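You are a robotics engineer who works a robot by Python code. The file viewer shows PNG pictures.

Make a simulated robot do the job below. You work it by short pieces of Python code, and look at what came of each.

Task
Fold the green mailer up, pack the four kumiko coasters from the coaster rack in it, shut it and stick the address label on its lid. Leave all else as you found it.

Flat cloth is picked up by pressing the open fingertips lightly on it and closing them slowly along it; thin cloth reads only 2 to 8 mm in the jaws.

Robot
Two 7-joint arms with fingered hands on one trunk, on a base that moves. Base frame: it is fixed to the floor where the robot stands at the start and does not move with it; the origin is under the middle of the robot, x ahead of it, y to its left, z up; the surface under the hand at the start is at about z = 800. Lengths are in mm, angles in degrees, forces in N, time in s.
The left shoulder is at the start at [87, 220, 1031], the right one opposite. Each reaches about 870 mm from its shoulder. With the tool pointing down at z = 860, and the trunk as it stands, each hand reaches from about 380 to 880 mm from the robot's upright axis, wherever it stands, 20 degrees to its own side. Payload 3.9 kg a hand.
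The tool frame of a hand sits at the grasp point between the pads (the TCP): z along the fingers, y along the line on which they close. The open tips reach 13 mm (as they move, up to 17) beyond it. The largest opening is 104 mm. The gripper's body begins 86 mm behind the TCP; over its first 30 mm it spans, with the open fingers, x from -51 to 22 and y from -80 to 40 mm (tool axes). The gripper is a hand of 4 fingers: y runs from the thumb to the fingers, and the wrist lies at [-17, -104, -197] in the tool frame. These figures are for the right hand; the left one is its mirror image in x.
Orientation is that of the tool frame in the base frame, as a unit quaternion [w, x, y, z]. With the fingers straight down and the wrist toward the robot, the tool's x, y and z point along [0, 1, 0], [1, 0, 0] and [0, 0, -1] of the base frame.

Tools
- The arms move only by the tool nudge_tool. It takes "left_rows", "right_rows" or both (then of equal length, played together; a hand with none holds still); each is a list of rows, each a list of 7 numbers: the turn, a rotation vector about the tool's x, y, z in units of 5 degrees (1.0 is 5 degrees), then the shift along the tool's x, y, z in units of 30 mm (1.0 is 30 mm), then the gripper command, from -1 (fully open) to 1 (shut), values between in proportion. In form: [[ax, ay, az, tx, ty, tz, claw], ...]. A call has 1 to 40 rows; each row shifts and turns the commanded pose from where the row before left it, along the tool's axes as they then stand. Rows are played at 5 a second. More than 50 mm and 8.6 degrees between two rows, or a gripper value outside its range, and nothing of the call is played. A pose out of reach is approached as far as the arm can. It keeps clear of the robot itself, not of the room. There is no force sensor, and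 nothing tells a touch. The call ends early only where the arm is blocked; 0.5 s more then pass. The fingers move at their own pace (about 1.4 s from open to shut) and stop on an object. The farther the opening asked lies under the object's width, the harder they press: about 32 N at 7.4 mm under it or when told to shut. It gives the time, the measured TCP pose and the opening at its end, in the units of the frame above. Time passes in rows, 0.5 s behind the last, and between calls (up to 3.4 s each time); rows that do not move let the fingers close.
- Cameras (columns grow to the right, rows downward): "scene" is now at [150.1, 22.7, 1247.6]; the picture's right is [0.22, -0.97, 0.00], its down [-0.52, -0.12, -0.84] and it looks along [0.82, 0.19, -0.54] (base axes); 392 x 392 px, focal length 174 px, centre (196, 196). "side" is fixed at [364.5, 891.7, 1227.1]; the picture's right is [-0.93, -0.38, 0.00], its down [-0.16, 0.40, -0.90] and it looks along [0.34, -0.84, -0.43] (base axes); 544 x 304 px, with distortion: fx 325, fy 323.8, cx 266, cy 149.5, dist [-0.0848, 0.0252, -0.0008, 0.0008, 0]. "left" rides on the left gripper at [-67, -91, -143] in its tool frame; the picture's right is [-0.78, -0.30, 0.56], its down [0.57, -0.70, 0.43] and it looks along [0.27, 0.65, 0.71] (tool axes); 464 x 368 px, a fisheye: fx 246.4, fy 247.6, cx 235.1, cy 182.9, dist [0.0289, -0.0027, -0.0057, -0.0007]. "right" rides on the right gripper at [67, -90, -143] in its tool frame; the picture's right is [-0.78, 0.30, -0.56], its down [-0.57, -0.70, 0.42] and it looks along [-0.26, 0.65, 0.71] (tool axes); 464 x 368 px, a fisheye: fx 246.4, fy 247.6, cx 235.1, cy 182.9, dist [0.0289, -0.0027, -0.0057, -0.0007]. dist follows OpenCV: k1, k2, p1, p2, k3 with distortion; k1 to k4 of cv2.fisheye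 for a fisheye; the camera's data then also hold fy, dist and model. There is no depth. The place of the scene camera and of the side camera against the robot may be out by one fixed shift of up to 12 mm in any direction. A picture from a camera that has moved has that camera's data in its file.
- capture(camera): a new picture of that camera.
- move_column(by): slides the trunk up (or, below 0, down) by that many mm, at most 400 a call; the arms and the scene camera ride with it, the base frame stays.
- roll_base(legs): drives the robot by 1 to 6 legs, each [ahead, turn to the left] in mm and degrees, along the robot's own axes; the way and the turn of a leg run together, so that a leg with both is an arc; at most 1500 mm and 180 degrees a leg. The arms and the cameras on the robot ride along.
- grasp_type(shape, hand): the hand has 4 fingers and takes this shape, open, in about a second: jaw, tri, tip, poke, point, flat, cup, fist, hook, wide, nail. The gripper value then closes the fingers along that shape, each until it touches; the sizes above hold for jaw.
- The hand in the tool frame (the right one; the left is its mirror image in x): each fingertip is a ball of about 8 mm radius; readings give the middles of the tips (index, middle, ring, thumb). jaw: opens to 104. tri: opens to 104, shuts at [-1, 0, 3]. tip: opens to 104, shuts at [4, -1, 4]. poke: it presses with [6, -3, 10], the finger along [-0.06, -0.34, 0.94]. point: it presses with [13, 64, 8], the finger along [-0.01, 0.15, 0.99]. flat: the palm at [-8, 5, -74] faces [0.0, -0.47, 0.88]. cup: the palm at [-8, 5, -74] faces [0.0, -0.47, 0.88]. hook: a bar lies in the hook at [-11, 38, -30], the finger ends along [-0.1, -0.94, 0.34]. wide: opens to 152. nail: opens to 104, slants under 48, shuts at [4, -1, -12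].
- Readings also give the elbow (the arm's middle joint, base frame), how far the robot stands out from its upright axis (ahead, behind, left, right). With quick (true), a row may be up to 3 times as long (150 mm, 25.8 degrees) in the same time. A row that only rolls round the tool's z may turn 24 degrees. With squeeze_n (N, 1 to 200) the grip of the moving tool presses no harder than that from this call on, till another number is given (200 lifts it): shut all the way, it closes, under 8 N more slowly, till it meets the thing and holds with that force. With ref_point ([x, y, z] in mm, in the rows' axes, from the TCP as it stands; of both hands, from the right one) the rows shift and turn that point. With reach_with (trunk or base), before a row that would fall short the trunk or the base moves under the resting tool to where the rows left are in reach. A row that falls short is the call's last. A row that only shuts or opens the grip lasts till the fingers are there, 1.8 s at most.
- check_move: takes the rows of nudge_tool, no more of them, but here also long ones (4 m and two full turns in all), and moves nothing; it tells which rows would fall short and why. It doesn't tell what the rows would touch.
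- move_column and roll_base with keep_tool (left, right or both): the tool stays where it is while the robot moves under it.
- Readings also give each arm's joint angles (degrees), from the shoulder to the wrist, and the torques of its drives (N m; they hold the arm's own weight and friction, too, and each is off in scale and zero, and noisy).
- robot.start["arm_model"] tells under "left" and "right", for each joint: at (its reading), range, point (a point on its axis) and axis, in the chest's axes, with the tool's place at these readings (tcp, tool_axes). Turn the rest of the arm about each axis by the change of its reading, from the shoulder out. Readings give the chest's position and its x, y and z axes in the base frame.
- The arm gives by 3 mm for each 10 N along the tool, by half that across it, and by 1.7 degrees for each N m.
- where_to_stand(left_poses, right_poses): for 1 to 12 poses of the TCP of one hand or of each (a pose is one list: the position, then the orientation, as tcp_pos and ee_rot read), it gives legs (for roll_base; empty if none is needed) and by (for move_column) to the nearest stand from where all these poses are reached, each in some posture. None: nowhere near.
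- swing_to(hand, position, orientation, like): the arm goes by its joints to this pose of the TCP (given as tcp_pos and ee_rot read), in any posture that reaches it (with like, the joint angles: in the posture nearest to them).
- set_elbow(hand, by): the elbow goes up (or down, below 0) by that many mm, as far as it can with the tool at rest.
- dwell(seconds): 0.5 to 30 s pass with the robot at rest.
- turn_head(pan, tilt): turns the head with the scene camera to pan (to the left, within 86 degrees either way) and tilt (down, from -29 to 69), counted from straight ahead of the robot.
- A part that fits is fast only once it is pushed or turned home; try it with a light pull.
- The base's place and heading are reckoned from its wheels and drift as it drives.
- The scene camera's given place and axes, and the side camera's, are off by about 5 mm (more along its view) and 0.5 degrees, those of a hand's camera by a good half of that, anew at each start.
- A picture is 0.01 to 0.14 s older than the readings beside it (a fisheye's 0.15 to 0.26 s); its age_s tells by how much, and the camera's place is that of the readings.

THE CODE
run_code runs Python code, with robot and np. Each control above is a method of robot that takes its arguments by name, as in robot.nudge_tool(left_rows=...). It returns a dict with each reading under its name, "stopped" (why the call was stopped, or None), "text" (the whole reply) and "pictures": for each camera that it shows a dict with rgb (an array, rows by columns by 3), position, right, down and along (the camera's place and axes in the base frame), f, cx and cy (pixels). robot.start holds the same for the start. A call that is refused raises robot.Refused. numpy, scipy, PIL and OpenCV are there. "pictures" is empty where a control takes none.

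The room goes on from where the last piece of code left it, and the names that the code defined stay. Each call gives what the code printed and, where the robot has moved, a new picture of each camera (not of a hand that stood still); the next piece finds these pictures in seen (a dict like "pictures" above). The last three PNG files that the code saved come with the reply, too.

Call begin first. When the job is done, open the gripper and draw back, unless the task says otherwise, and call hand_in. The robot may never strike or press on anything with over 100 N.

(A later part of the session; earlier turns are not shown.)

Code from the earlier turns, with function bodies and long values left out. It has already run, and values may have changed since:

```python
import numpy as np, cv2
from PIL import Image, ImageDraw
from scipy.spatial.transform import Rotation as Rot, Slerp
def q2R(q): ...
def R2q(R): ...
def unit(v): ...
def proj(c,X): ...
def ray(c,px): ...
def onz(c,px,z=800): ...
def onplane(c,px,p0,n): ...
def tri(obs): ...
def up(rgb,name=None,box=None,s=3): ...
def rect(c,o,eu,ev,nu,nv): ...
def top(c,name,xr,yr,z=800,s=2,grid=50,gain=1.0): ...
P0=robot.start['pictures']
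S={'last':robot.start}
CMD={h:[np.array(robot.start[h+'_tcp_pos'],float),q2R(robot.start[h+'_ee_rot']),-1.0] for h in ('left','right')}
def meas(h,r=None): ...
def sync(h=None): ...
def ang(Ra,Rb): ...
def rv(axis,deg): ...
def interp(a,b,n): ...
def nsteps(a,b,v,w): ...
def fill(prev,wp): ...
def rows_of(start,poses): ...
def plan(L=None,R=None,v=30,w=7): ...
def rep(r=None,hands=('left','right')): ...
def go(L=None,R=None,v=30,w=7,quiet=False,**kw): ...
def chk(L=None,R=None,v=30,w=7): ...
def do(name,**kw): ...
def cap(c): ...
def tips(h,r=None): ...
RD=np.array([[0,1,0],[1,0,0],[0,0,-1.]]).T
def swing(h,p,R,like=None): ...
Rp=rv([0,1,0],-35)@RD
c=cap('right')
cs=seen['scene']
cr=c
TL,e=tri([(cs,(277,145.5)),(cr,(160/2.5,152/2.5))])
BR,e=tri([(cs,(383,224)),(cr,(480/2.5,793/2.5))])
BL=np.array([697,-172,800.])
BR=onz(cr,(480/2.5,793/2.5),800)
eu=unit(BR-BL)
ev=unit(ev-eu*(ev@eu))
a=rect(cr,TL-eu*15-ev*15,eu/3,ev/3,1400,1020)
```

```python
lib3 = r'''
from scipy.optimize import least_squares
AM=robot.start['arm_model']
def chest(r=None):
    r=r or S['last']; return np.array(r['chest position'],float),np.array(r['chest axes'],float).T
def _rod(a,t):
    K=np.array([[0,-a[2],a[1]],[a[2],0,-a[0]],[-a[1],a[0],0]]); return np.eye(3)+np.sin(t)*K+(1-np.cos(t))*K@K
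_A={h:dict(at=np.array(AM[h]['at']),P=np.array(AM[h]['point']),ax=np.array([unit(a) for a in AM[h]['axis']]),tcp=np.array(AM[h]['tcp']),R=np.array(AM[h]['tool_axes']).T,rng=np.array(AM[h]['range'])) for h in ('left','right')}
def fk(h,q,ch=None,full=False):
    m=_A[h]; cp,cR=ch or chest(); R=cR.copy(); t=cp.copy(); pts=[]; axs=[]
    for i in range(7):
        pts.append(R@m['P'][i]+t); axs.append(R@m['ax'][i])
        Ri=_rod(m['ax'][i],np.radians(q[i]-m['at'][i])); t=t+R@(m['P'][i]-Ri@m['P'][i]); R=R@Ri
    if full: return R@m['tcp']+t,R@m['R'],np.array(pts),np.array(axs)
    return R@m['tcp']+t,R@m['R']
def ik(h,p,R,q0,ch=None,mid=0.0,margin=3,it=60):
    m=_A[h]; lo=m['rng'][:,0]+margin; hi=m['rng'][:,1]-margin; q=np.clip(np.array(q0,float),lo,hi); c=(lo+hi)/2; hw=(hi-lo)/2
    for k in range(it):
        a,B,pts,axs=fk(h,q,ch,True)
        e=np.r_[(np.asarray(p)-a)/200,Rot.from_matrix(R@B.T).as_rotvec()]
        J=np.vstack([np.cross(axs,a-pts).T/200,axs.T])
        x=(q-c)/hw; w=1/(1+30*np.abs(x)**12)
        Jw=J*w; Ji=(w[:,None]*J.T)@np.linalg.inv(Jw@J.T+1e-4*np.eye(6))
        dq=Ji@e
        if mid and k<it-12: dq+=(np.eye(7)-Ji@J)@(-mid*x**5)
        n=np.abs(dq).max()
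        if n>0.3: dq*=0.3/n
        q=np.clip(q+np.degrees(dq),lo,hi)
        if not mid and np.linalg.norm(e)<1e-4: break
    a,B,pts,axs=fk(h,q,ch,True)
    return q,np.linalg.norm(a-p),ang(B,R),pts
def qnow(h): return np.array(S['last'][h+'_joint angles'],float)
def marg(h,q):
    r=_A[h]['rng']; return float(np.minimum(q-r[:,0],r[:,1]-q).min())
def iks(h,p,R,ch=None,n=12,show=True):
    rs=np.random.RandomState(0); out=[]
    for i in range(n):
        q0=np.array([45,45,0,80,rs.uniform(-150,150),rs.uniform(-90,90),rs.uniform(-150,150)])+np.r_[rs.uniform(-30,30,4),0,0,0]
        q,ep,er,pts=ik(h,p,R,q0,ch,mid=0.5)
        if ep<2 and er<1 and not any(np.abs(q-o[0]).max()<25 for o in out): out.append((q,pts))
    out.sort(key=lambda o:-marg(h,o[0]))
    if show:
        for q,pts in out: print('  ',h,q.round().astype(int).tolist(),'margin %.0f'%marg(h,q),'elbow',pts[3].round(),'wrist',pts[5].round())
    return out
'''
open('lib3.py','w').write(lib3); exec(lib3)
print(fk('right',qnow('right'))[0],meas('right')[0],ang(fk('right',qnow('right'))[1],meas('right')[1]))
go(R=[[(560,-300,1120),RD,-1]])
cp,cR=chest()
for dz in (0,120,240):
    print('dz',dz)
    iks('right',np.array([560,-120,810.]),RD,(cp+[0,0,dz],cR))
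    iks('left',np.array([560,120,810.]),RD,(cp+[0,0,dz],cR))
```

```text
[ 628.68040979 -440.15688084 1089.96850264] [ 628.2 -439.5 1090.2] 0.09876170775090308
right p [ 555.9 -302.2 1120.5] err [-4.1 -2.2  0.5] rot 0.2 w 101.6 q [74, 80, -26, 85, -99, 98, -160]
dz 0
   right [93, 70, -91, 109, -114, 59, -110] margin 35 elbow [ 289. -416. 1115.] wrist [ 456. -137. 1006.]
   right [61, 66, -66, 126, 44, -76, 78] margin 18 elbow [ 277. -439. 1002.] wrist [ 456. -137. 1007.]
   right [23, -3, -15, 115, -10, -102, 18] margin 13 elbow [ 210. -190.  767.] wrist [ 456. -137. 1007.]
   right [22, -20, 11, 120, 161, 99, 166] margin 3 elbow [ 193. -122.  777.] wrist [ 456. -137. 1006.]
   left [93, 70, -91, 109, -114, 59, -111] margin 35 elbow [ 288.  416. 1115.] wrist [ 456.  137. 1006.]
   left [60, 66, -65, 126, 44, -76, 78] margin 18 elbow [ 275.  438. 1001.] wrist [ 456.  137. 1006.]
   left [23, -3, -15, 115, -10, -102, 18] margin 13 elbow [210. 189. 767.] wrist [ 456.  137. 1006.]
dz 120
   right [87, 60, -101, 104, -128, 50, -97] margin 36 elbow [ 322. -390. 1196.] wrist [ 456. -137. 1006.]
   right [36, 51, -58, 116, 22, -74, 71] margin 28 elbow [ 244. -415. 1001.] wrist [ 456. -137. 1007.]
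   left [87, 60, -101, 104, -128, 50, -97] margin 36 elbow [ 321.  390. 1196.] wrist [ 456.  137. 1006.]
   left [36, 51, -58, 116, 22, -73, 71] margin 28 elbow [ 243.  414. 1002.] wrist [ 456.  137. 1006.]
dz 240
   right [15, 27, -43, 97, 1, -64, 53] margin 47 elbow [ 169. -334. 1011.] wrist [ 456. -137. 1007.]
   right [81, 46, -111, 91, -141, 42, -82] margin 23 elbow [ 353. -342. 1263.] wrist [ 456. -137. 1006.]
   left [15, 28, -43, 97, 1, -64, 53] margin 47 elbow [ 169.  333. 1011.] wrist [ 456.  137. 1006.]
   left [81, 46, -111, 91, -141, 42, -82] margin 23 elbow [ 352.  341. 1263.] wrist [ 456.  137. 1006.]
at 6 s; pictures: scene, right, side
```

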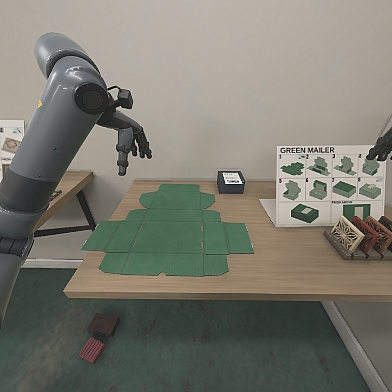

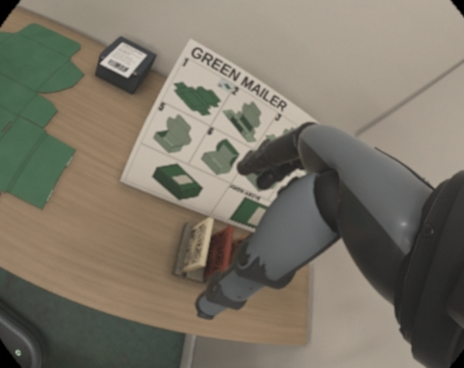

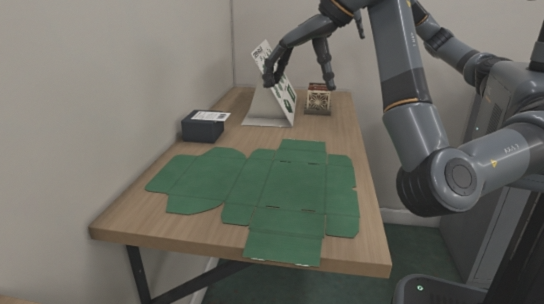

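```python
rep()
r=do('move_column',by=180); sync()
print(chest()[0], meas('left')[0], meas('right')[0])
iks('right',np.array([520,-220,1050.]),RD)
r=do('turn_head',pan=10,tilt=65)
```

```text
left p [ 542.8  269.5 1079.9] err [ 0.5 -0.2  0.7] rot 0.2 w 103.4 q [56, 59, -6, 116, 64, -115, 42]
right p [ 555.9 -302.2 1120.5] err [-4.1 -2.2  0.5] rot 0.2 w 101.6 q [74, 80, -26, 85, -99, 98, -160]
[2.0000e-01 4.0000e-01 1.2033e+03] [ 542.8  269.4 1258.8] [ 556.1 -301.8 1299.4]
   right [81, 94, -74, 119, -104, 59, -129] margin 25 elbow [ 182. -483. 1295.] wrist [ 416. -237. 1246.]
   right [-39, 130, 37, 133, 69, -44, 78] margin 11 elbow [ 157. -444. 1366.] wrist [ 416. -237. 1247.]
   right [27, 66, -20, 136, 49, -89, 56] margin 8 elbow [ 193. -472. 1110.] wrist [ 416. -237. 1247.]
   right [32, -18, 9, 124, -22, -112, -12] margin 3 elbow [ 231. -120.  979.] wrist [ 416. -237. 1247.]
at 10 s; pictures: scene, right, left, side
```

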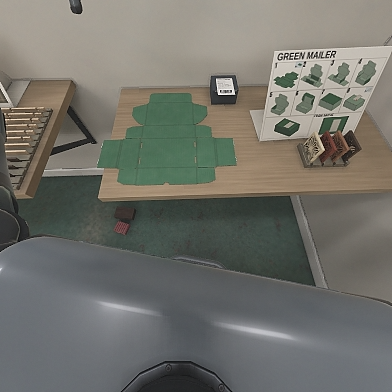

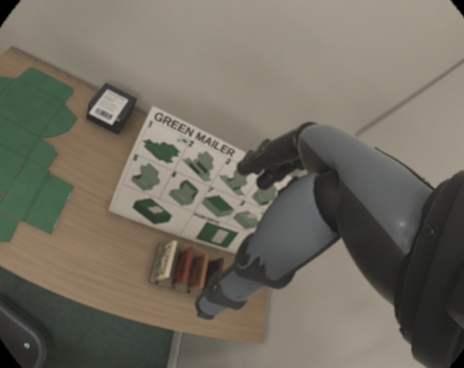

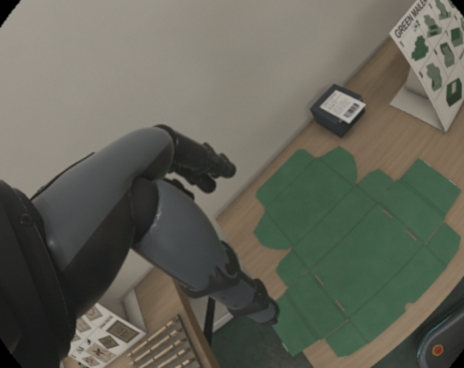

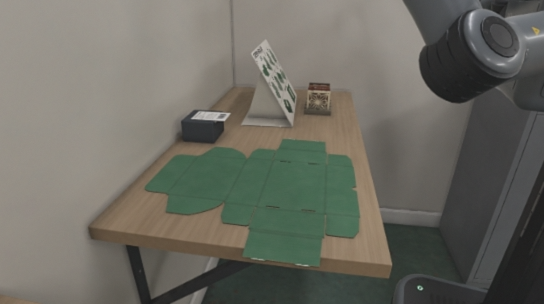

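```python
r=do('roll_base',legs=[[0,56.7],[120,0],[0,-45],[-45,0]]); sync()
print(r['robot x, y, heading'],r['chest position'],r['chest axes'])
r=do('turn_head',pan=0,tilt=48)
```

```text
[28.8, 96.7, 9.3] [26.1, 94.4, 1202.7] [[0.9869, 0.1613, -0.0002], [-0.1613, 0.9869, 0.0001], [0.0002, -0.0001, 1.0]]
at 18 s; pictures: scene, right, left, side
```

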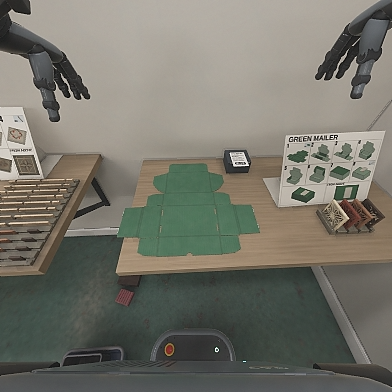

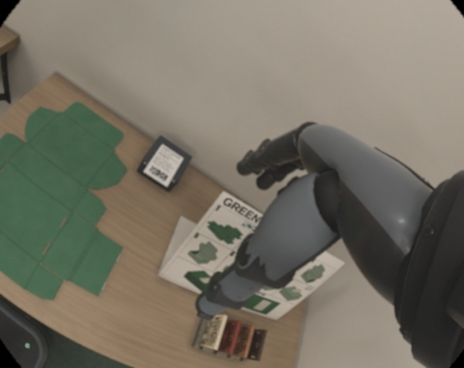

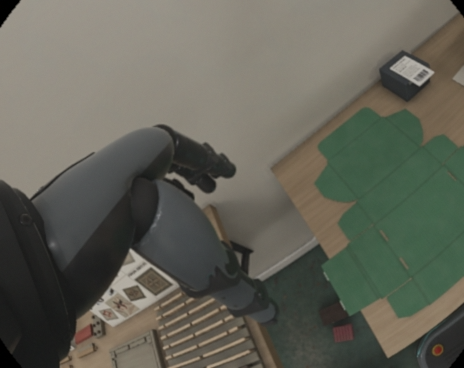

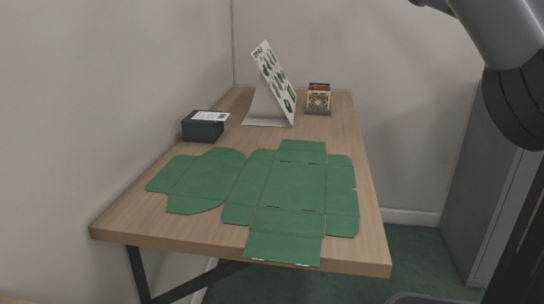

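```python
r=do('roll_base',legs=[[0,2.4]]); print(r['robot x, y, heading'])
lib4 = r'''
WF={'o':np.array([562.,208,800]),'R':rv([0,0,1],11.7)}
def toW(p): return (np.asarray(p,float)-WF['o'])@WF['R']
def toB(p): return np.asarray(p,float)@WF['R'].T+WF['o']
def meas(h,r=None):
    r=r or S['last']; return toW(r[h+'_tcp_pos']),WF['R'].T@q2R(r[h+'_ee_rot'])
def chest(r=None):
    r=r or S['last']; return toW(r['chest position']),WF['R'].T@np.array(r['chest axes'],float).T
def camW(c):
    d=dict(c); d['position']=toW(c['position'])
    for k in ('right','down','along'): d[k]=unit(np.asarray(c[k])@WF['R'])
    return d
def cap(c):
    r=robot.capture(camera=c); return camW(r['pictures'][c])
def swing(h,p,R,like=None):
    kw={} if like is None else {'like':[float(x) for x in like]}
    r=do('swing_to',hand=h,position=[float(x) for x in toB(p)],orientation=R2q(WF['R']@R),**kw)
    CMD[h][0]=np.array(p,float); CMD[h][1]=R; rep(r,[h]); return r
def yaw(a): return rv([0,0,1],a)
def shape(h,s):
    r=do('grasp_type',shape=s,hand=h); CMD[h][2]=-1.0; print(h,s,r[h+'_fingertips']); return r
'''
open('lib4.py','w').write(lib4); exec(lib4); sync()
print(chest()); rep()
iks('right',np.array([0,-200,200.]),RD)
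iks('left',np.array([0,200,200.]),RD)
```

```text
[26.5, 90.8, 11.5]
(array([-548.09243644,   -1.99527338,  403.        ]), array([[ 9.99973297e-01,  1.00271389e-03,  2.60152117e-04],
       [-1.00271389e-03,  9.99973297e-01,  7.63099519e-04],
       [-2.00000000e-04, -8.00000000e-04,  1.00000000e+00]]))
left p [ -5.6 268.3 458.3] err [0. 0. 0.] rot 0.0 w 103.4 q [56, 59, -6, 116, 64, -115, 42]
right p [   8.8 -304.   500.7] err [0. 0. 0.] rot 0.0 w 101.5 q [73, 80, -25, 85, -99, 98, -160]
   right [85, 85, -85, 114, -111, 55, -122] margin 30 elbow [-320. -466.  489.] wrist [-104. -217.  396.]
   right [34, 67, -37, 130, 43, -80, 62] margin 14 elbow [-336. -470.  322.] wrist [-104. -217.  397.]
   right [-62, 137, 51, 125, 58, -43, 86] margin 4 elbow [-342. -431.  543.] wrist [-104. -217.  397.]
   left [85, 85, -85, 114, -110, 55, -123] margin 30 elbow [-323.  464.  488.] wrist [-104.  217.  396.]
   left [33, 67, -35, 130, 43, -80, 61] margin 14 elbow [-339.  467.  320.] wrist [-104.  217.  396.]
   left [-58, 138, 46, 125, 58, -41, 87] margin 8 elbow [-344.  424.  551.] wrist [-104.  217.  396.]
at 20 s; pictures: scene, right, left, side
```

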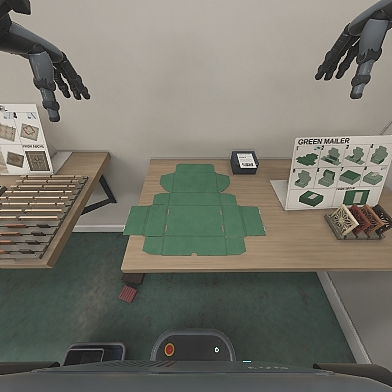

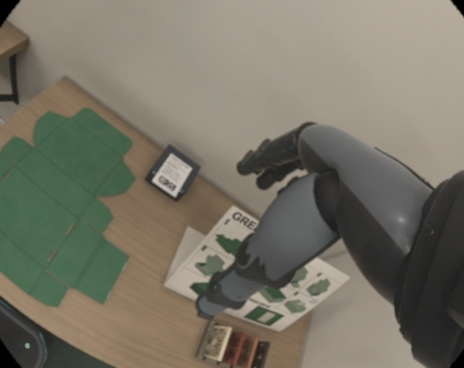

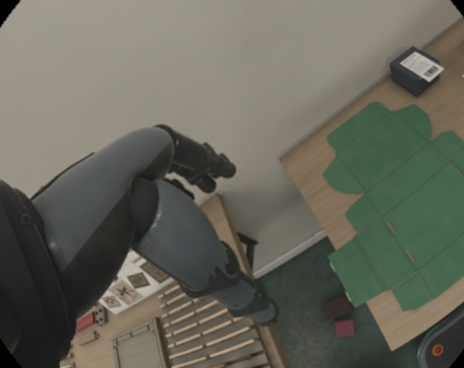

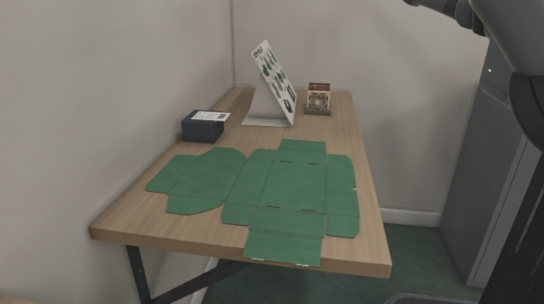

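```python
swing('right',(0,-170,260),RD,like=[38,62,-30,130,48,-88,60])
go(L=[[(0,170,200),RD]],R=[[(0,-170,200),RD]])
do('dwell',seconds=0.5); rep()
C={k:cap(k) for k in ('left','right','scene','side')}
top(C['left'],'a.png',(-220,420),(-330,330),1,1.6,gain=1.3)
top(C['right'],'b.png',(-220,420),(-330,330),1,1.6,gain=1.3)
```

```text
right p [-2.000e-01 -1.698e+02  2.611e+02] err [-0.2  0.2  1.1] rot 0.3 w 101.5 q [41, 59, -32, 130, 47, -93, 61]
left p [ -1.2 167.8 200.5] err [-1.2 -2.2  0.5] rot 0.1 w 103.4 q [35, 60, -37, 129, 40, -86, 62]
right p [  -1.1 -168.8  200.1] err [-1.1  1.2  0.1] rot 0.3 w 101.5 q [35, 59, -37, 129, 39, -86, 62]
left p [ -1.  167.8 200.8] err [-1.  -2.2  0.8] rot 0.1 w 103.4 q [35, 60, -37, 129, 40, -86, 62]
right p [  -1.1 -169.   199.7] err [-1.1  1.  -0.3] rot 0.3 w 101.5 q [35, 59, -37, 129, 39, -86, 62]
at 28 s; pictures: scene, right, left, side, a.png, b.png
```

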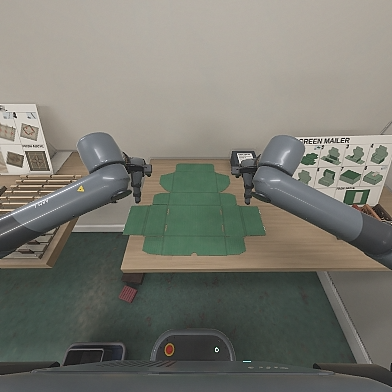

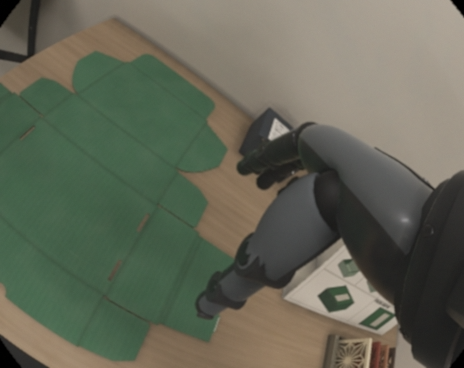

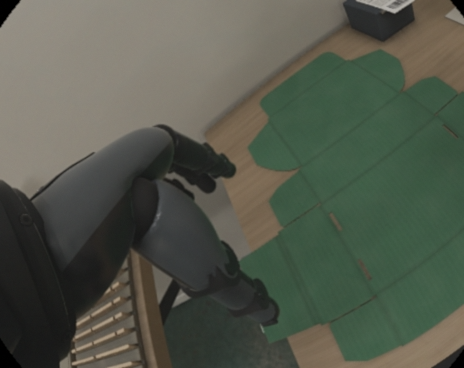

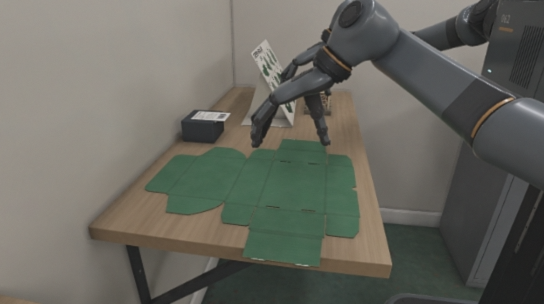

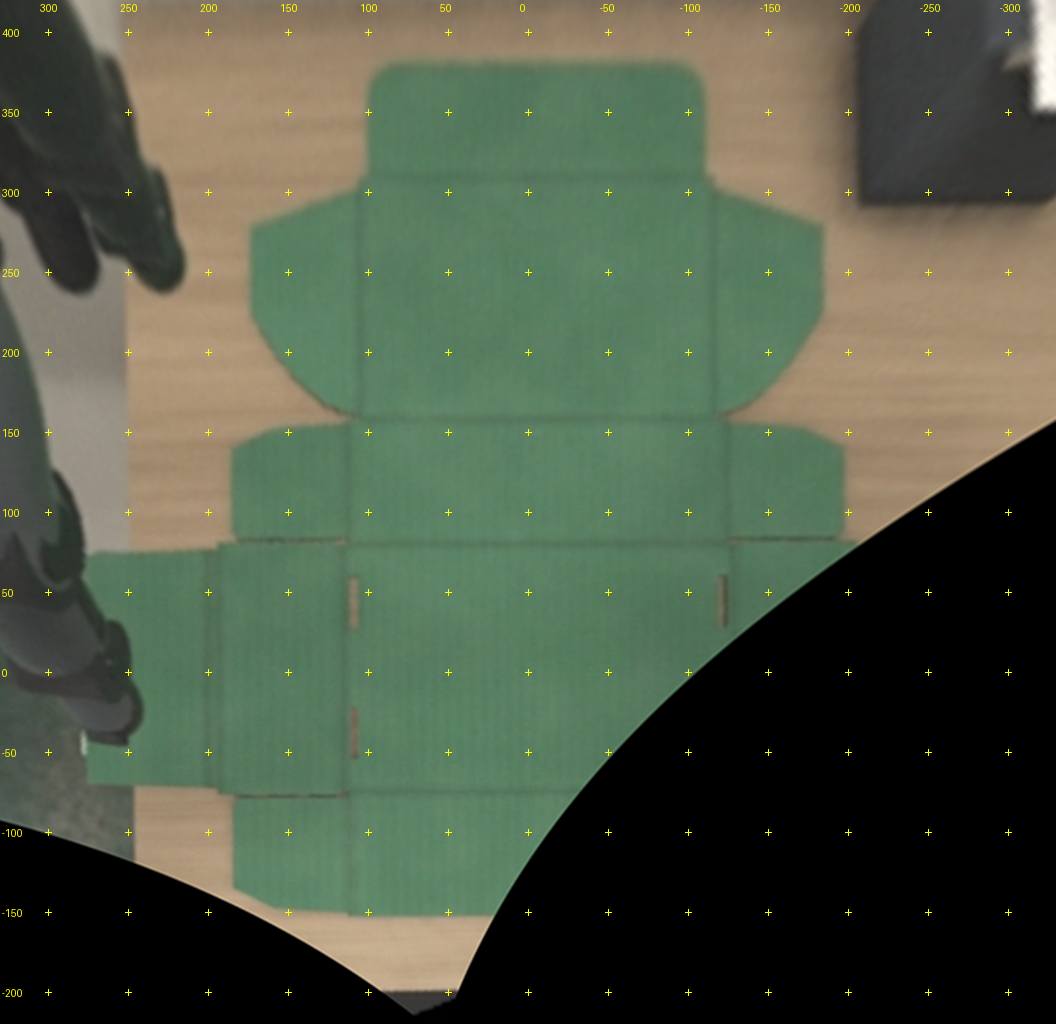

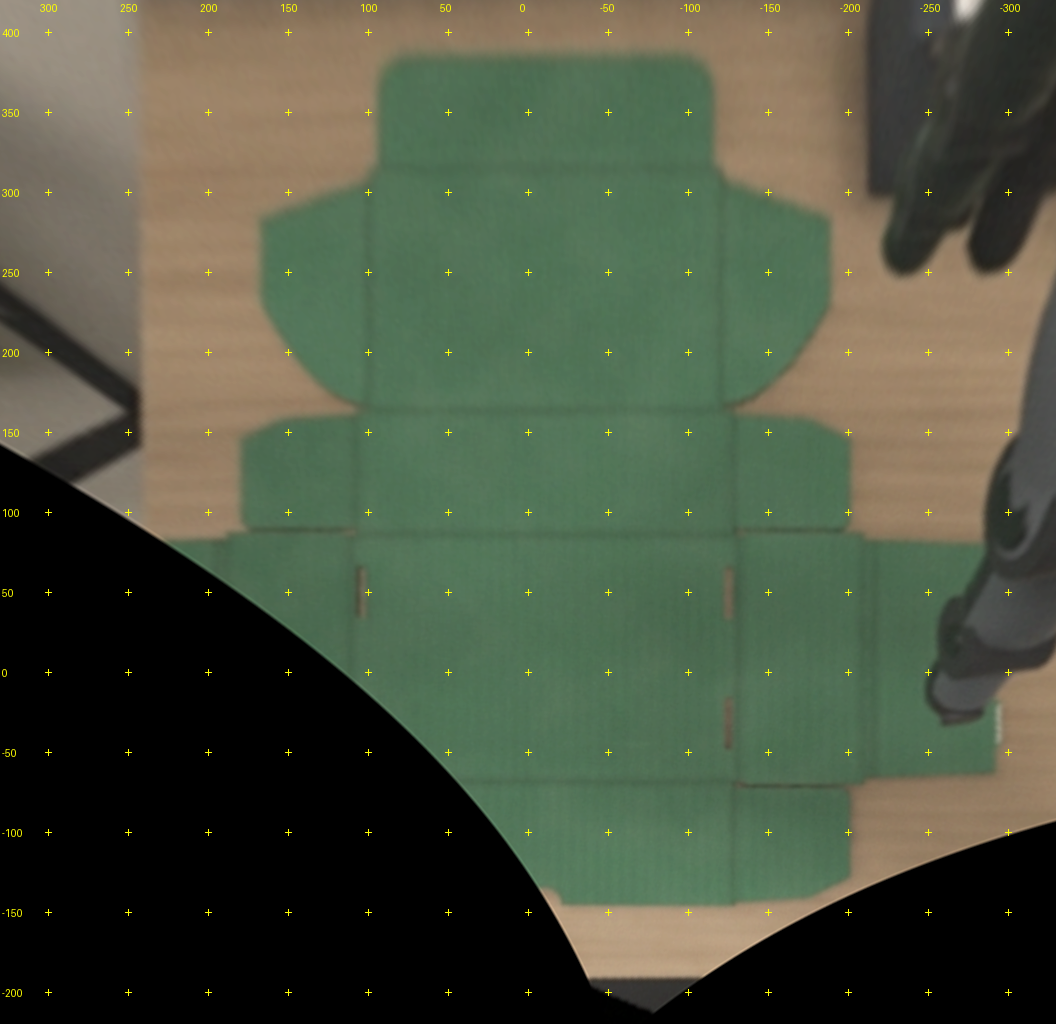

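```python
CAL=[]
def grab():
    do('dwell',seconds=0.5)
    for h in ('left','right'):
        c=cap(h); CAL.append((h,c,meas(h)))
grab()
def mir(p,R):
    M=np.diag([1,-1,1.]); return np.array(p,float)*[1,-1,1], M@R@np.diag([-1,1,1.])
for p,R in [((0,-170,90),RD),((60,-150,70),yaw(45)@RD),((120,-110,90),yaw(85)@RD),((40,-150,120),yaw(20)@rv([0,1,0],-25)@RD),((-60,-140,100),yaw(30)@rv([0,1,0],15)@RD)]:
    pl,Rl=mir(p,R)
    ok=go(L=[[pl,Rl]],R=[[p,R]])
    if not ok: break
    grab()
CS=cap('scene')
```

```text
left p [ -1.5 168.8  91.3] err [-1.5 -1.2  1.3] rot 0.1 w 103.4 q [26, 56, -46, 122, 24, -74, 63]
right p [  -0.7 -168.8   90.9] err [-0.7  1.2  0.9] rot 0.3 w 101.5 q [27, 56, -47, 122, 24, -74, 64]
left p [ 58.6 148.8  69.2] err [-1.4 -1.2 -0.8] rot 0.3 w 103.4 q [41, 57, -51, 103, 64, -49, 4]
right p [  58.9 -149.6   69.4] err [-1.1  0.4 -0.6] rot 0.3 w 101.5 q [41, 56, -51, 103, 64, -50, 4]
left p [119.1 108.3  91.5] err [-0.9 -1.7  1.5] rot 0.3 w 103.4 q [61, 36, -49, 63, 97, -71, -58]
right p [ 119.9 -110.6   90.7] err [-0.1 -0.6  0.7] rot 0.4 w 101.5 q [61, 36, -50, 62, 97, -71, -59]
left p [ 39.6 149.  121. ] err [-0.4 -1.   1. ] rot 0.5 w 103.4 q [9, 47, -32, 120, 10, -43, 39]
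right p [  40.8 -149.3  119.5] err [ 0.8  0.7 -0.5] rot 0.2 w 101.5 q [10, 46, -33, 120, 9, -44, 40]
left p [-60.1 140.8 101.3] err [-0.1  0.8  1.3] rot 0.3 w 103.4 q [29, 55, -41, 126, 50, -81, 31]
right p [ -60.  -139.7   99.9] err [ 0.   0.3 -0.1] rot 0.3 w 101.5 q [29, 54, -41, 126, 49, -82, 31]
at 40 s; pictures: scene, right, left, side
```

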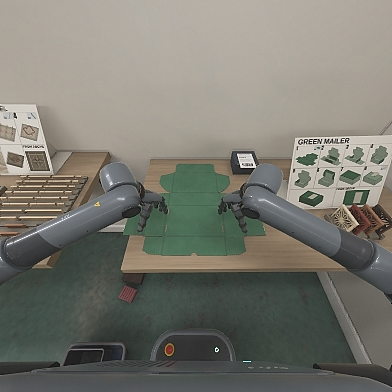

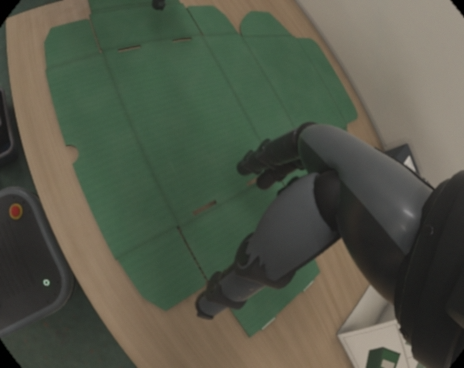

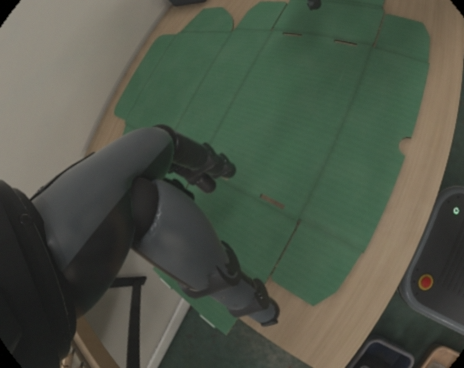

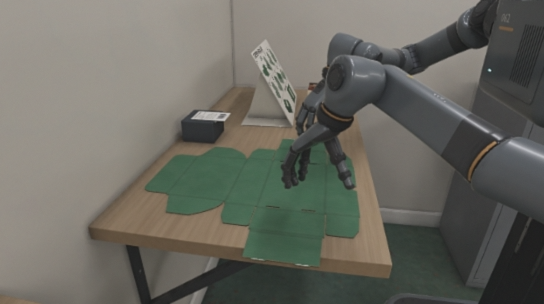

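```python
half=[(-154.5,0),(-154.5,118.8),(-152,118.8),(-149,165),(-137,191.3),(-79.5,191.3),(-79.5,119),(-77.5,119),(-77.5,200),(-73.5,200),(-72,282),(72,282),(73.5,200),(77.5,200),(77.5,119),(80.5,119),(80.5,188),(85,191.3),(138,191.3),(149.5,165),(153.5,118.8),(156.3,114),(162,130),(178,150),(200,168),(222,179),(275,179),(300,111.5),(307,111.5),(307,105.6),(362,105.6),(374,100),(379,88),(379,0)]
poly=np.array(half+[(x,-y) for x,y in half[::-1]])
s=2
def uv(x,y): return ((330-y)*s,(420-x)*s)
im=Image.new('L',(660*s*2,640*s*2),0); d=ImageDraw.Draw(im)
d.polygon([tuple(2*np.array(uv(*p))) for p in poly],fill=255)
for sx in (-41,41):
    for sy in (-116,116):
        d.polygon([tuple(2*np.array(uv(sx+a,sy+b))) for a,b in ((-15.5,-2.5),(15.5,-2.5),(15.5,2.5),(-15.5,2.5))],fill=0)
a=uv(-154.5,0); d.ellipse([2*a[0]-11*s*2,2*a[1]-11*s*2,2*a[0]+11*s*2,2*a[1]+11*s*2],fill=0)
ref=cv2.GaussianBlur(np.array(im.resize((660*s,640*s),Image.BOX)).astype(np.float32),(0,0),2)
feats=[(-150,0)]+[(x,sg*y) for sg in (1,-1) for x,y in [(41,116),(-41,116),(-143,180),(-77,196),(79,196),(144,180),(156,122),(273,177),(304,108),(372,98)]]
def green(a):
    a=a.astype(np.float32); return np.clip(((a[...,1]-a[...,0])/(a.sum(-1)+20)+0.03)/0.14,0,1)
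def match(c,off,z=2,hw=22,sr=12):
    out={}
    for i,(x,y) in enumerate(feats):
        H=hw+sr
        o=np.array([x+off[0]+H,y+off[1]+H,z])
        pc=proj(c,[[x+off[0]+a,y+off[1]+b,z] for a in (-hw,hw) for b in (-hw,hw)])
        hh,ww=c['rgb'].shape[:2]
        if pc.min()<4 or pc[:,0].max()>ww-4 or pc[:,1].max()>hh-4: continue
        a=rect(c,o,[0,-1/s,0],[-1/s,0,0],2*H*s,2*H*s)
        inner=a[sr*s:-sr*s,sr*s:-sr*s].astype(float)
        if ((np.abs(inner[...,1]-inner[...,0])<9)&(np.abs(inner[...,2]-inner[...,1])<9)&(inner.mean(-1)<85)).mean()>0.02: continue
        u,v=uv(x,y); u=int(u); v=int(v)
        t=ref[v-hw*s:v+hw*s,u-hw*s:u+hw*s]
        m=cv2.matchTemplate(green(a),t,cv2.TM_CCOEFF_NORMED)
        _,mx,_,loc=cv2.minMaxLoc(m)
        if mx<(0.7 if abs(y)==116 else 0.93) or min(loc)==0 or max(loc)==m.shape[0]-1: continue
        du=0.5*(m[loc[1],loc[0]-1]-m[loc[1],loc[0]+1])/(m[loc[1],loc[0]-1]-2*mx+m[loc[1],loc[0]+1])
        dv=0.5*(m[loc[1]-1,loc[0]]-m[loc[1]+1,loc[0]])/(m[loc[1]-1,loc[0]]-2*mx+m[loc[1]+1,loc[0]])
        X=[x+off[0]+sr-(loc[1]+dv)/s,y+off[1]+sr-(loc[0]+du)/s,z]
        out[i]=proj(c,X)[0]
    return out
OBS=[(h,c,match(c,(5,-9))) for h,c,m in CAL]
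OBS.append(('scene',C['scene'],match(C['scene'],(0,-3))))
OBS.append(('scene',CS,match(CS,(0,-3))))
sd=camW(P0['side']); OBS.append(('side',sd,match(sd,(0,0))))
print([(h,len(o)) for h,c,o in OBS])
def adj(c,x):
    M=np.array([c['right'],c['down'],c['along']]).T
    M2=M@Rot.from_rotvec(np.radians(x[3:6])).as_matrix()
    d=dict(c); d['position']=c['position']+M@x[:3]; d['right'],d['down'],d['along']=M2.T
    return d
names=['left','right','scene','side']; F=np.array(feats,float)
def res(x,show=False):
    r=[]; g=x[24:28]; dF=x[28:].reshape(-1,2)
    X=np.c_[F+dF,np.zeros(len(F))]@yaw(g[3]).T+g[:3]
    for h,c,o in OBS:
        if not o: continue
        k=names.index(h); cc=adj(c,x[6*k:6*k+6]); idx=list(o)
        e=(proj(cc,X[idx])-np.array([o[i] for i in idx])); r.append(e.ravel()/0.6)
        if show: print(h,len(idx),np.sqrt((e**2).mean()).round(2),e.mean(0).round(2))
    r.append(x[:12]/np.tile([3,3,3,.3,.3,.3],2)); r.append(x[12:24]/np.tile([10,10,10,.7,.7,.7],2)); r.append(dF.ravel()/1.5)
    return np.concatenate(r)
sol=least_squares(res,np.zeros(28+2*len(F)),loss='soft_l1'); x=sol.x; res(x,True)
print(x[:24].reshape(4,6).round(2)); print('blank',x[24:28].round(2)); print(np.c_[F,x[28:].reshape(-1,2).round(1)])
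```

```text
[('left', 13), ('right', 15), ('left', 11), ('right', 12), ('left', 10), ('right', 11), ('left', 11), ('right', 11), ('left', 13), ('right', 11), ('left', 11), ('right', 12), ('scene', 14), ('scene', 10), ('side', 10)]
left 13 0.29 [-0.16 -0.29]
right 15 0.29 [-0.09  0.12]
left 11 0.4 [-0.45 -0.04]
right 12 0.72 [0.91 0.06]
left 10 0.52 [-0.6  -0.02]
right 11 0.22 [ 0.07 -0.08]
left 11 0.27 [0.02 0.14]
right 11 0.38 [-0.01  0.33]
left 13 0.92 [1.04 0.28]
right 11 0.71 [-0.41 -0.81]
left 11 0.47 [0.51 0.01]
right 12 0.37 [-0.31  0.1 ]
scene 14 0.1 [ 0.01 -0.01]
scene 10 0.11 [-0.01  0.01]
side 10 0.18 [ 0.   -0.01]
[[  0.61   1.15   2.01   0.23   0.31   0.14]
 [ -3.06   3.72  -3.84   0.04  -0.2    0.09]
 [  6.59  -5.4  -10.48  -0.25   0.3   -0.16]
 [ -3.76  -4.2   -7.54   0.19   0.18   0.1 ]]
blank [ 1.74 -7.2   0.12 -0.14]
[[-1.50e+02  0.00e+00  1.70e+00  3.00e-01]
 [ 4.10e+01  1.16e+02  1.00e-01 -9.00e-01]
 [-4.10e+01  1.16e+02  7.00e-01 -8.00e-01]
 [-1.43e+02  1.80e+02  1.50e+00 -7.00e-01]
 [-7.70e+01  1.96e+02  4.00e-01 -1.10e+00]
 [ 7.90e+01  1.96e+02  5.00e-01 -1.00e+00]
 [ 1.44e+02  1.80e+02 -2.00e-01 -1.80e+00]
 [ 1.56e+02  1.22e+02  1.00e-01 -2.60e+00]
 [ 2.73e+02  1.77e+02 -8.00e-01 -1.30e+00]
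 [ 3.04e+02  1.08e+02 -1.40e+00 -9.00e-01]
 [ 3.72e+02  9.80e+01 -2.70e+00 -1.20e+00]
 [ 4.10e+01 -1.16e+02  2.00e-01  8.00e-01]
 [-4.10e+01 -1.16e+02  8.00e-01  9.00e-01]
 [-1.43e+02 -1.80e+02  1.40e+00  5.00e-01]
 [-7.70e+01 -1.96e+02 -9.00e-01  9.00e-01]
 [ 7.90e+01 -1.96e+02  6.00e-01  8.00e-01]
 [ 1.44e+02 -1.80e+02 -0.00e+00  8.00e-01]
 [ 1.56e+02 -1.22e+02  2.00e-01  2.70e+00]
 [ 2.73e+02 -1.77e+02 -2.00e-01  1.80e+00]
 [ 3.04e+02 -1.08e+02 -1.40e+00  1.20e+00]
 [ 3.72e+02 -9.80e+01 -2.90e+00  1.60e+00]]
at 40 s; pictures: none, as the robot has not moved
```

```python
CALX={n:x[6*i:6*i+6].copy() for i,n in enumerate(names)}
np.save('calx.npy',x)
WF['o']=toB([1.74,-7.2,0]); WF['R']=yaw(11.7-0.14)
def cap(c):
    r=robot.capture(camera=c); return adj(camW(r['pictures'][c]),CALX[c])
def pic(c): return adj(camW(seen[c]),CALX[c])
sync()
go(L=[[(-60,150,150),yaw(-60)@RD]],R=[[(0,-40,130),RD]])
ims=[]
SH={}
for sname in ('jaw','nail','point','poke','flat','hook'):
    r=shape('right',sname); do('dwell',seconds=0.6)
    SH[sname]=S['last']['right_fingertips']
    c=cap('left'); c2=cap('side')
    p=proj(c,meas('right')[0]+[0,0,40])[0]; p2=proj(c2,meas('right')[0]+[0,0,40])[0]
    ims.append(c['rgb'])
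Image.fromarray(np.vstack([np.hstack(ims[:3]),np.hstack(ims[3:])])).save('a.png')
```

```text
left p [-61.1 147.8 148.3] err [-1.1 -2.2 -1.7] rot 0.5 w 103.4 q [23, 63, -27, 129, 73, -65, -6]
right p [  0.  -40.5 129.3] err [ 0.  -0.5 -0.7] rot 0.4 w 101.5 q [38, 35, -52, 117, 19, -90, 67]
right jaw [[11.6, 59.5, 3.7], [-11.1, 60.1, 3.8], [-34.7, 60.5, 1.1], [0.4, -60.1, 0.2]]
right nail [[11.6, 59.5, 3.7], [-11.5, -3.6, -43.7], [-31.1, -7.6, -49.3], [0.4, -60.1, 0.2]]
right point [[13.2, 64.6, -0.7], [-10.4, -6.9, -53.1], [-29.8, -11.7, -55.6], [20.1, 31.9, -26.3]]
right poke [[6.4, -8.0, 0.0], [-11.9, -2.6, -40.9], [-30.0, -7.1, -47.0], [17.4, 2.0, -33.9]]
right flat [[16.0, 90.8, -18.4], [-10.9, 99.5, -13.0], [-38.5, 92.1, -17.5], [45.0, 52.5, -45.2]]
right hook [[11.5, 35.8, -15.1], [-10.5, 43.0, -7.6], [-32.8, 33.8, -15.0], [48.2, 48.6, -42.2]]
at 52 s; pictures: scene, right, left, side, a.png
```

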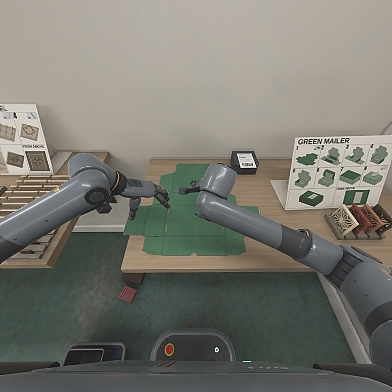

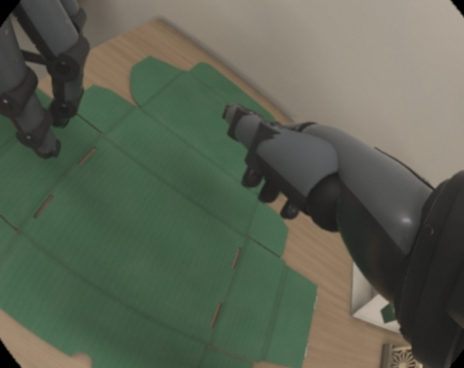

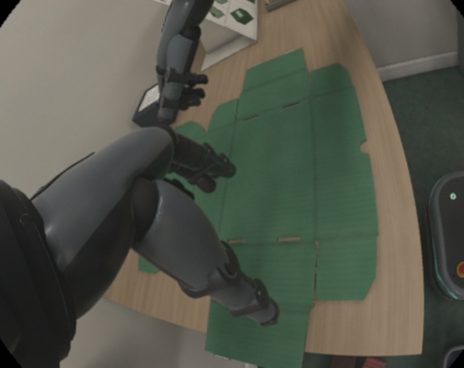

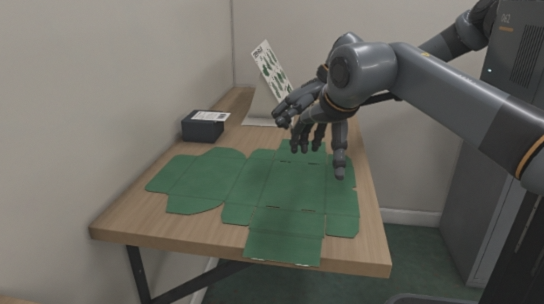

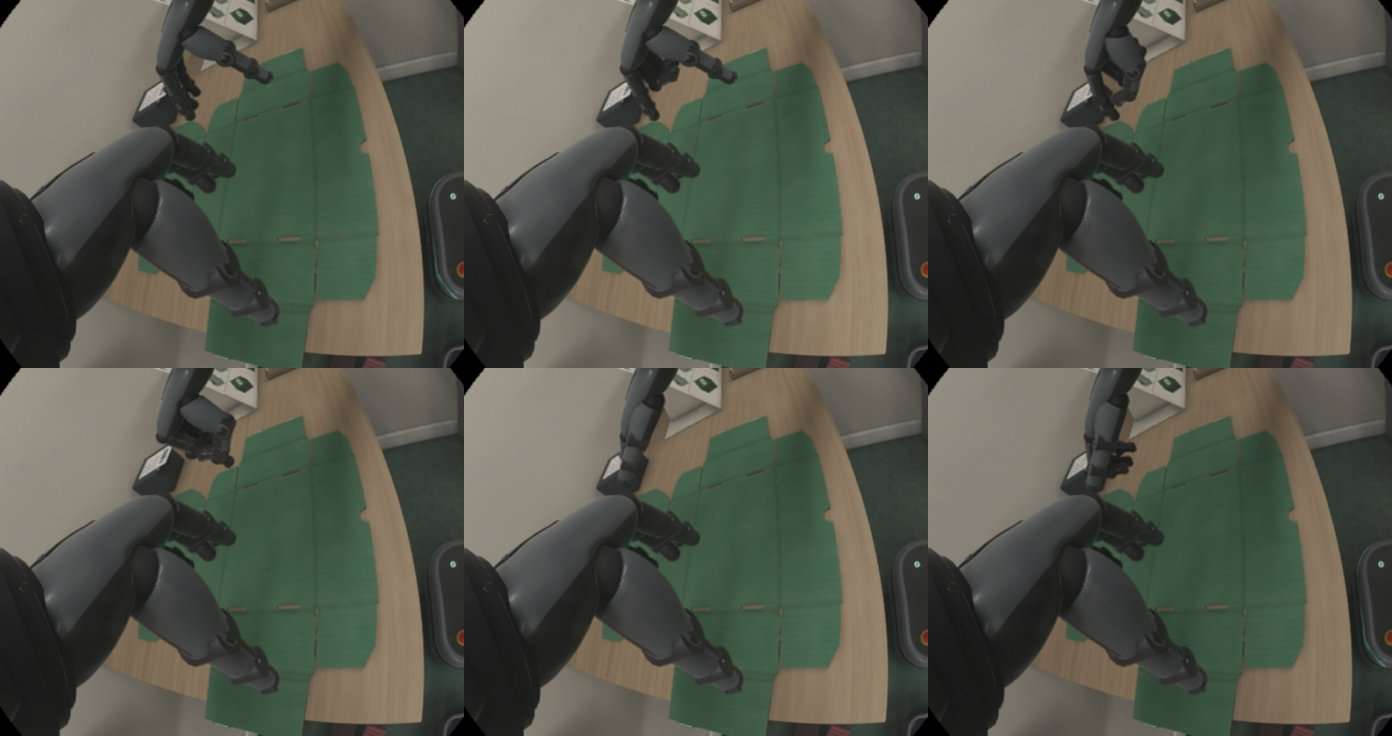

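```python
Rl=yaw(-50)@rv([0,1,0],-35)@RD
go(L=[[(30,90,200),Rl]],R=[[(-60,-100,160),RD]])
c=cap('left'); print(c['position'],ray(c,(340,170)), c['position']+230*ray(c,(340,170)))
up(c,'a.png',None,2)
```

```text
left p [ 29.   89.7 199.5] err [-1.  -0.3 -0.5] rot 0.3 w 103.4 q [16, 48, -23, 123, 61, -37, -7]
right p [ -61.2 -100.5  159.5] err [-1.2 -0.5 -0.5] rot 0.4 w 39.8 q [28, 46, -44, 135, 22, -95, 66]
[-120.31321739  163.82059151  264.02804306] [ 0.49198137 -0.76529075 -0.41507157] [ -7.15750296 -12.19628013 168.56158199]
at 54 s; pictures: scene, right, left, side, a.png
```

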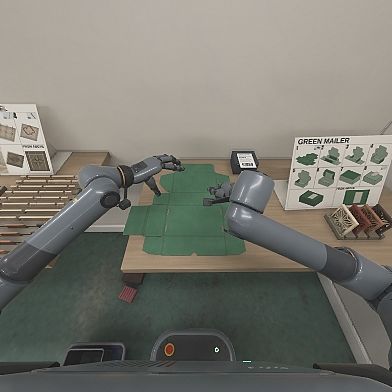

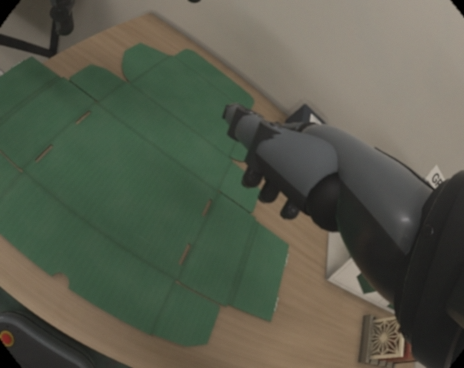

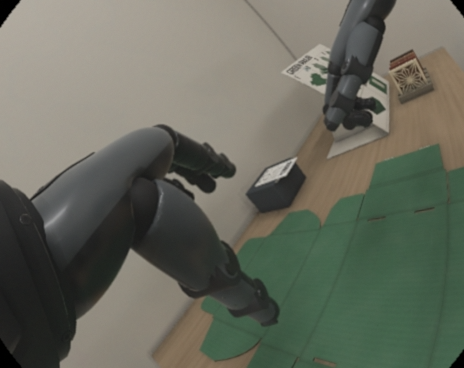

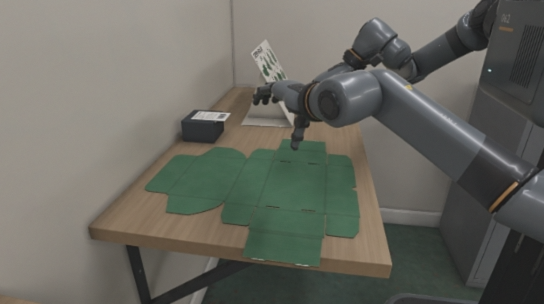

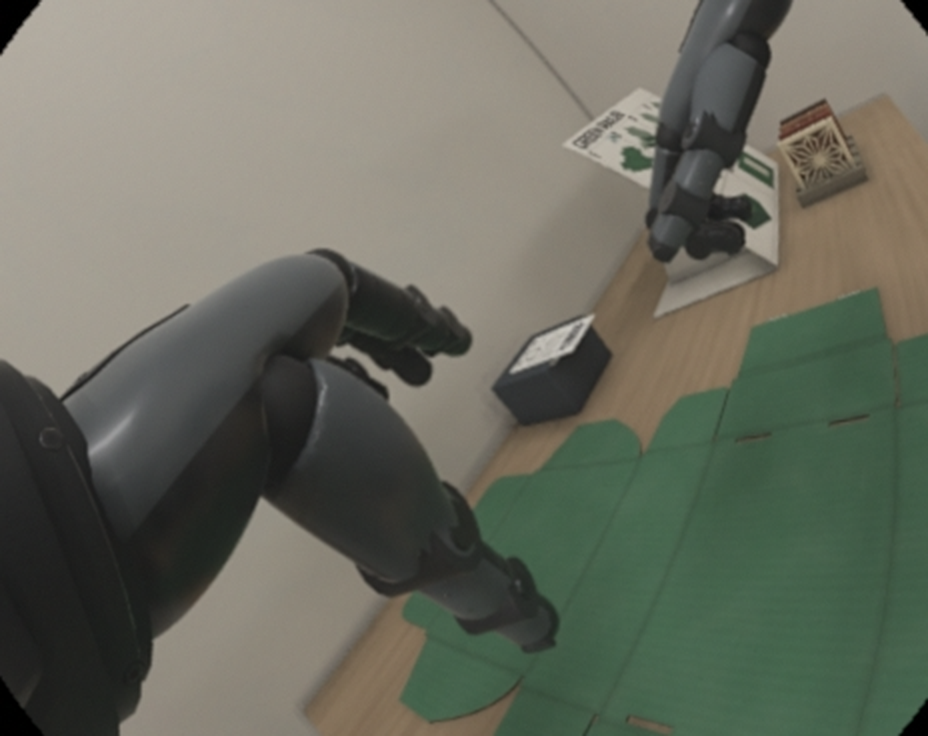

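```python
go(R=[[(-30,-30,150),RD]])
def prof(c,h,xo=5,yr=(-90,120),zr=(-110,30),s=2.4):
    p,R=meas(h); o=p+R@np.array([xo,yr[1],zr[0]])
    a=rect(c,o,-R[:,1]/s,R[:,2]/s,int((yr[1]-yr[0])*s),int((zr[1]-zr[0])*s))
    im=Image.fromarray(np.clip(a*1.5,0,255).astype(np.uint8)); d=ImageDraw.Draw(im)
    for y in range(-80,121,20):
        d.text(((yr[1]-y)*s-6,0),str(y),fill=(255,255,0))
        for z in range(-100,31,20): d.point([((yr[1]-y)*s,(z-zr[0])*s)],fill=(255,255,0)); d.text((0,(z-zr[0])*s-5),str(z),fill=(255,255,0))
    for t in S['last'][h+'_fingertips']:
        q=onplane(c,proj(c,p+R@np.array(t))[0],o,R[:,0]); q=R.T@(q-p); u,v=(yr[1]-q[1])*s,(q[2]-zr[0])*s
        d.ellipse([u-2,v-2,u+2,v+2],fill=(255,0,0))
    return np.array(im)
def hold(n=3,**g):
    a={h:[[0,0,0,0,0,0,float(v)]]*n for h,v in g.items() if h in('left','right')}
    kw={k:v for k,v in g.items() if k not in('left','right')}
    r=do('nudge_tool',**{h+'_rows':v for h,v in a.items()},**kw)
    for h in a: CMD[h][2]=g[h]
    for h in a: print(h,'w',r[h+'_gripper_width'],r[h+'_fingertips'])
    return r
ims=[]
for sname,g in (('nail',-1),('nail',0.0),('nail',0.4),('nail',1),('point',-1),('poke',-1),('flat',-1),('jaw',1),('tip',0.5)):
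    if S['last']['right_shape']!=sname: shape('right',sname)
    hold(4,right=g); do('dwell',seconds=0.5)
    ims.append(prof(cap('left'),'right'))
Image.fromarray(np.vstack([np.hstack(ims[i:i+3]) for i in (0,3,6)])).save('a.png')
```

```text
right p [-31.1 -29.1 149.7] err [-1.1  0.9 -0.3] rot 0.3 w 39.8 q [38, 35, -52, 123, 19, -96, 69]
right nail [[12.7, 57.8, 3.2], [-12.0, -3.3, -43.5], [-30.2, -6.0, -49.4], [8.0, -53.9, 3.2]]
right w 95.4 [[12.7, 57.8, 3.2], [-10.0, -2.3, -46.0], [-30.0, -6.7, -52.9], [-0.7, -61.1, 0.5]]
right w 51.3 [[10.4, 32.8, -10.4], [-10.0, -2.3, -46.0], [-29.8, -6.8, -53.9], [0.4, -35.0, -10.5]]
right w 31.2 [[8.9, 21.8, -12.3], [-10.3, -2.8, -45.0], [-29.8, -6.8, -53.9], [-0.1, -25.2, -13.9]]
right w 0.0 [[6.9, 0.4, -13.7], [-11.3, -3.1, -50.7], [-30.1, -6.8, -59.2], [-2.4, -3.9, -16.3]]
right point [[12.5, 66.5, -2.0], [-11.5, -7.3, -52.8], [-29.9, -9.6, -55.4], [20.9, 32.0, -26.8]]
right w 96.0 [[13.1, 61.7, 0.1], [-10.9, -7.4, -56.1], [-29.6, -9.8, -60.2], [17.9, 30.3, -25.5]]
right poke [[6.7, 1.1, 2.3], [-11.0, -3.5, -42.7], [-30.3, -7.7, -50.6], [16.6, 1.5, -34.3]]
right w 0.0 [[6.7, 1.1, 2.3], [-10.9, -2.9, -45.3], [-30.3, -6.6, -53.8], [7.1, -4.6, -40.3]]
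right flat [[15.9, 93.3, -21.0], [-10.9, 102.5, -17.1], [-38.4, 90.8, -18.2], [43.5, 53.2, -44.2]]
right w 0.0 [[15.9, 93.3, -21.0], [-10.9, 105.3, -18.9], [-39.0, 96.9, -23.8], [41.3, 55.8, -47.8]]
right jaw [[12.1, 55.8, 3.6], [-11.5, 64.4, 3.0], [-35.2, 65.7, -2.2], [10.4, -50.8, 3.6]]
right w 9.4 [[10.1, 37.5, 4.2], [-11.4, 3.3, 4.3], [-30.2, 3.9, -0.4], [0.3, -4.9, 3.0]]
right tip [[12.3, 52.8, 5.7], [-10.3, -5.4, -43.2], [-29.0, -8.1, -51.8], [1.4, -55.1, 3.0]]
right w 25.0 [[9.5, 19.8, 3.5], [-11.6, -3.2, -46.1], [-30.1, -6.8, -54.0], [-0.1, -22.5, 3.0]]
at 89 s; pictures: scene, right, side, a.png
```

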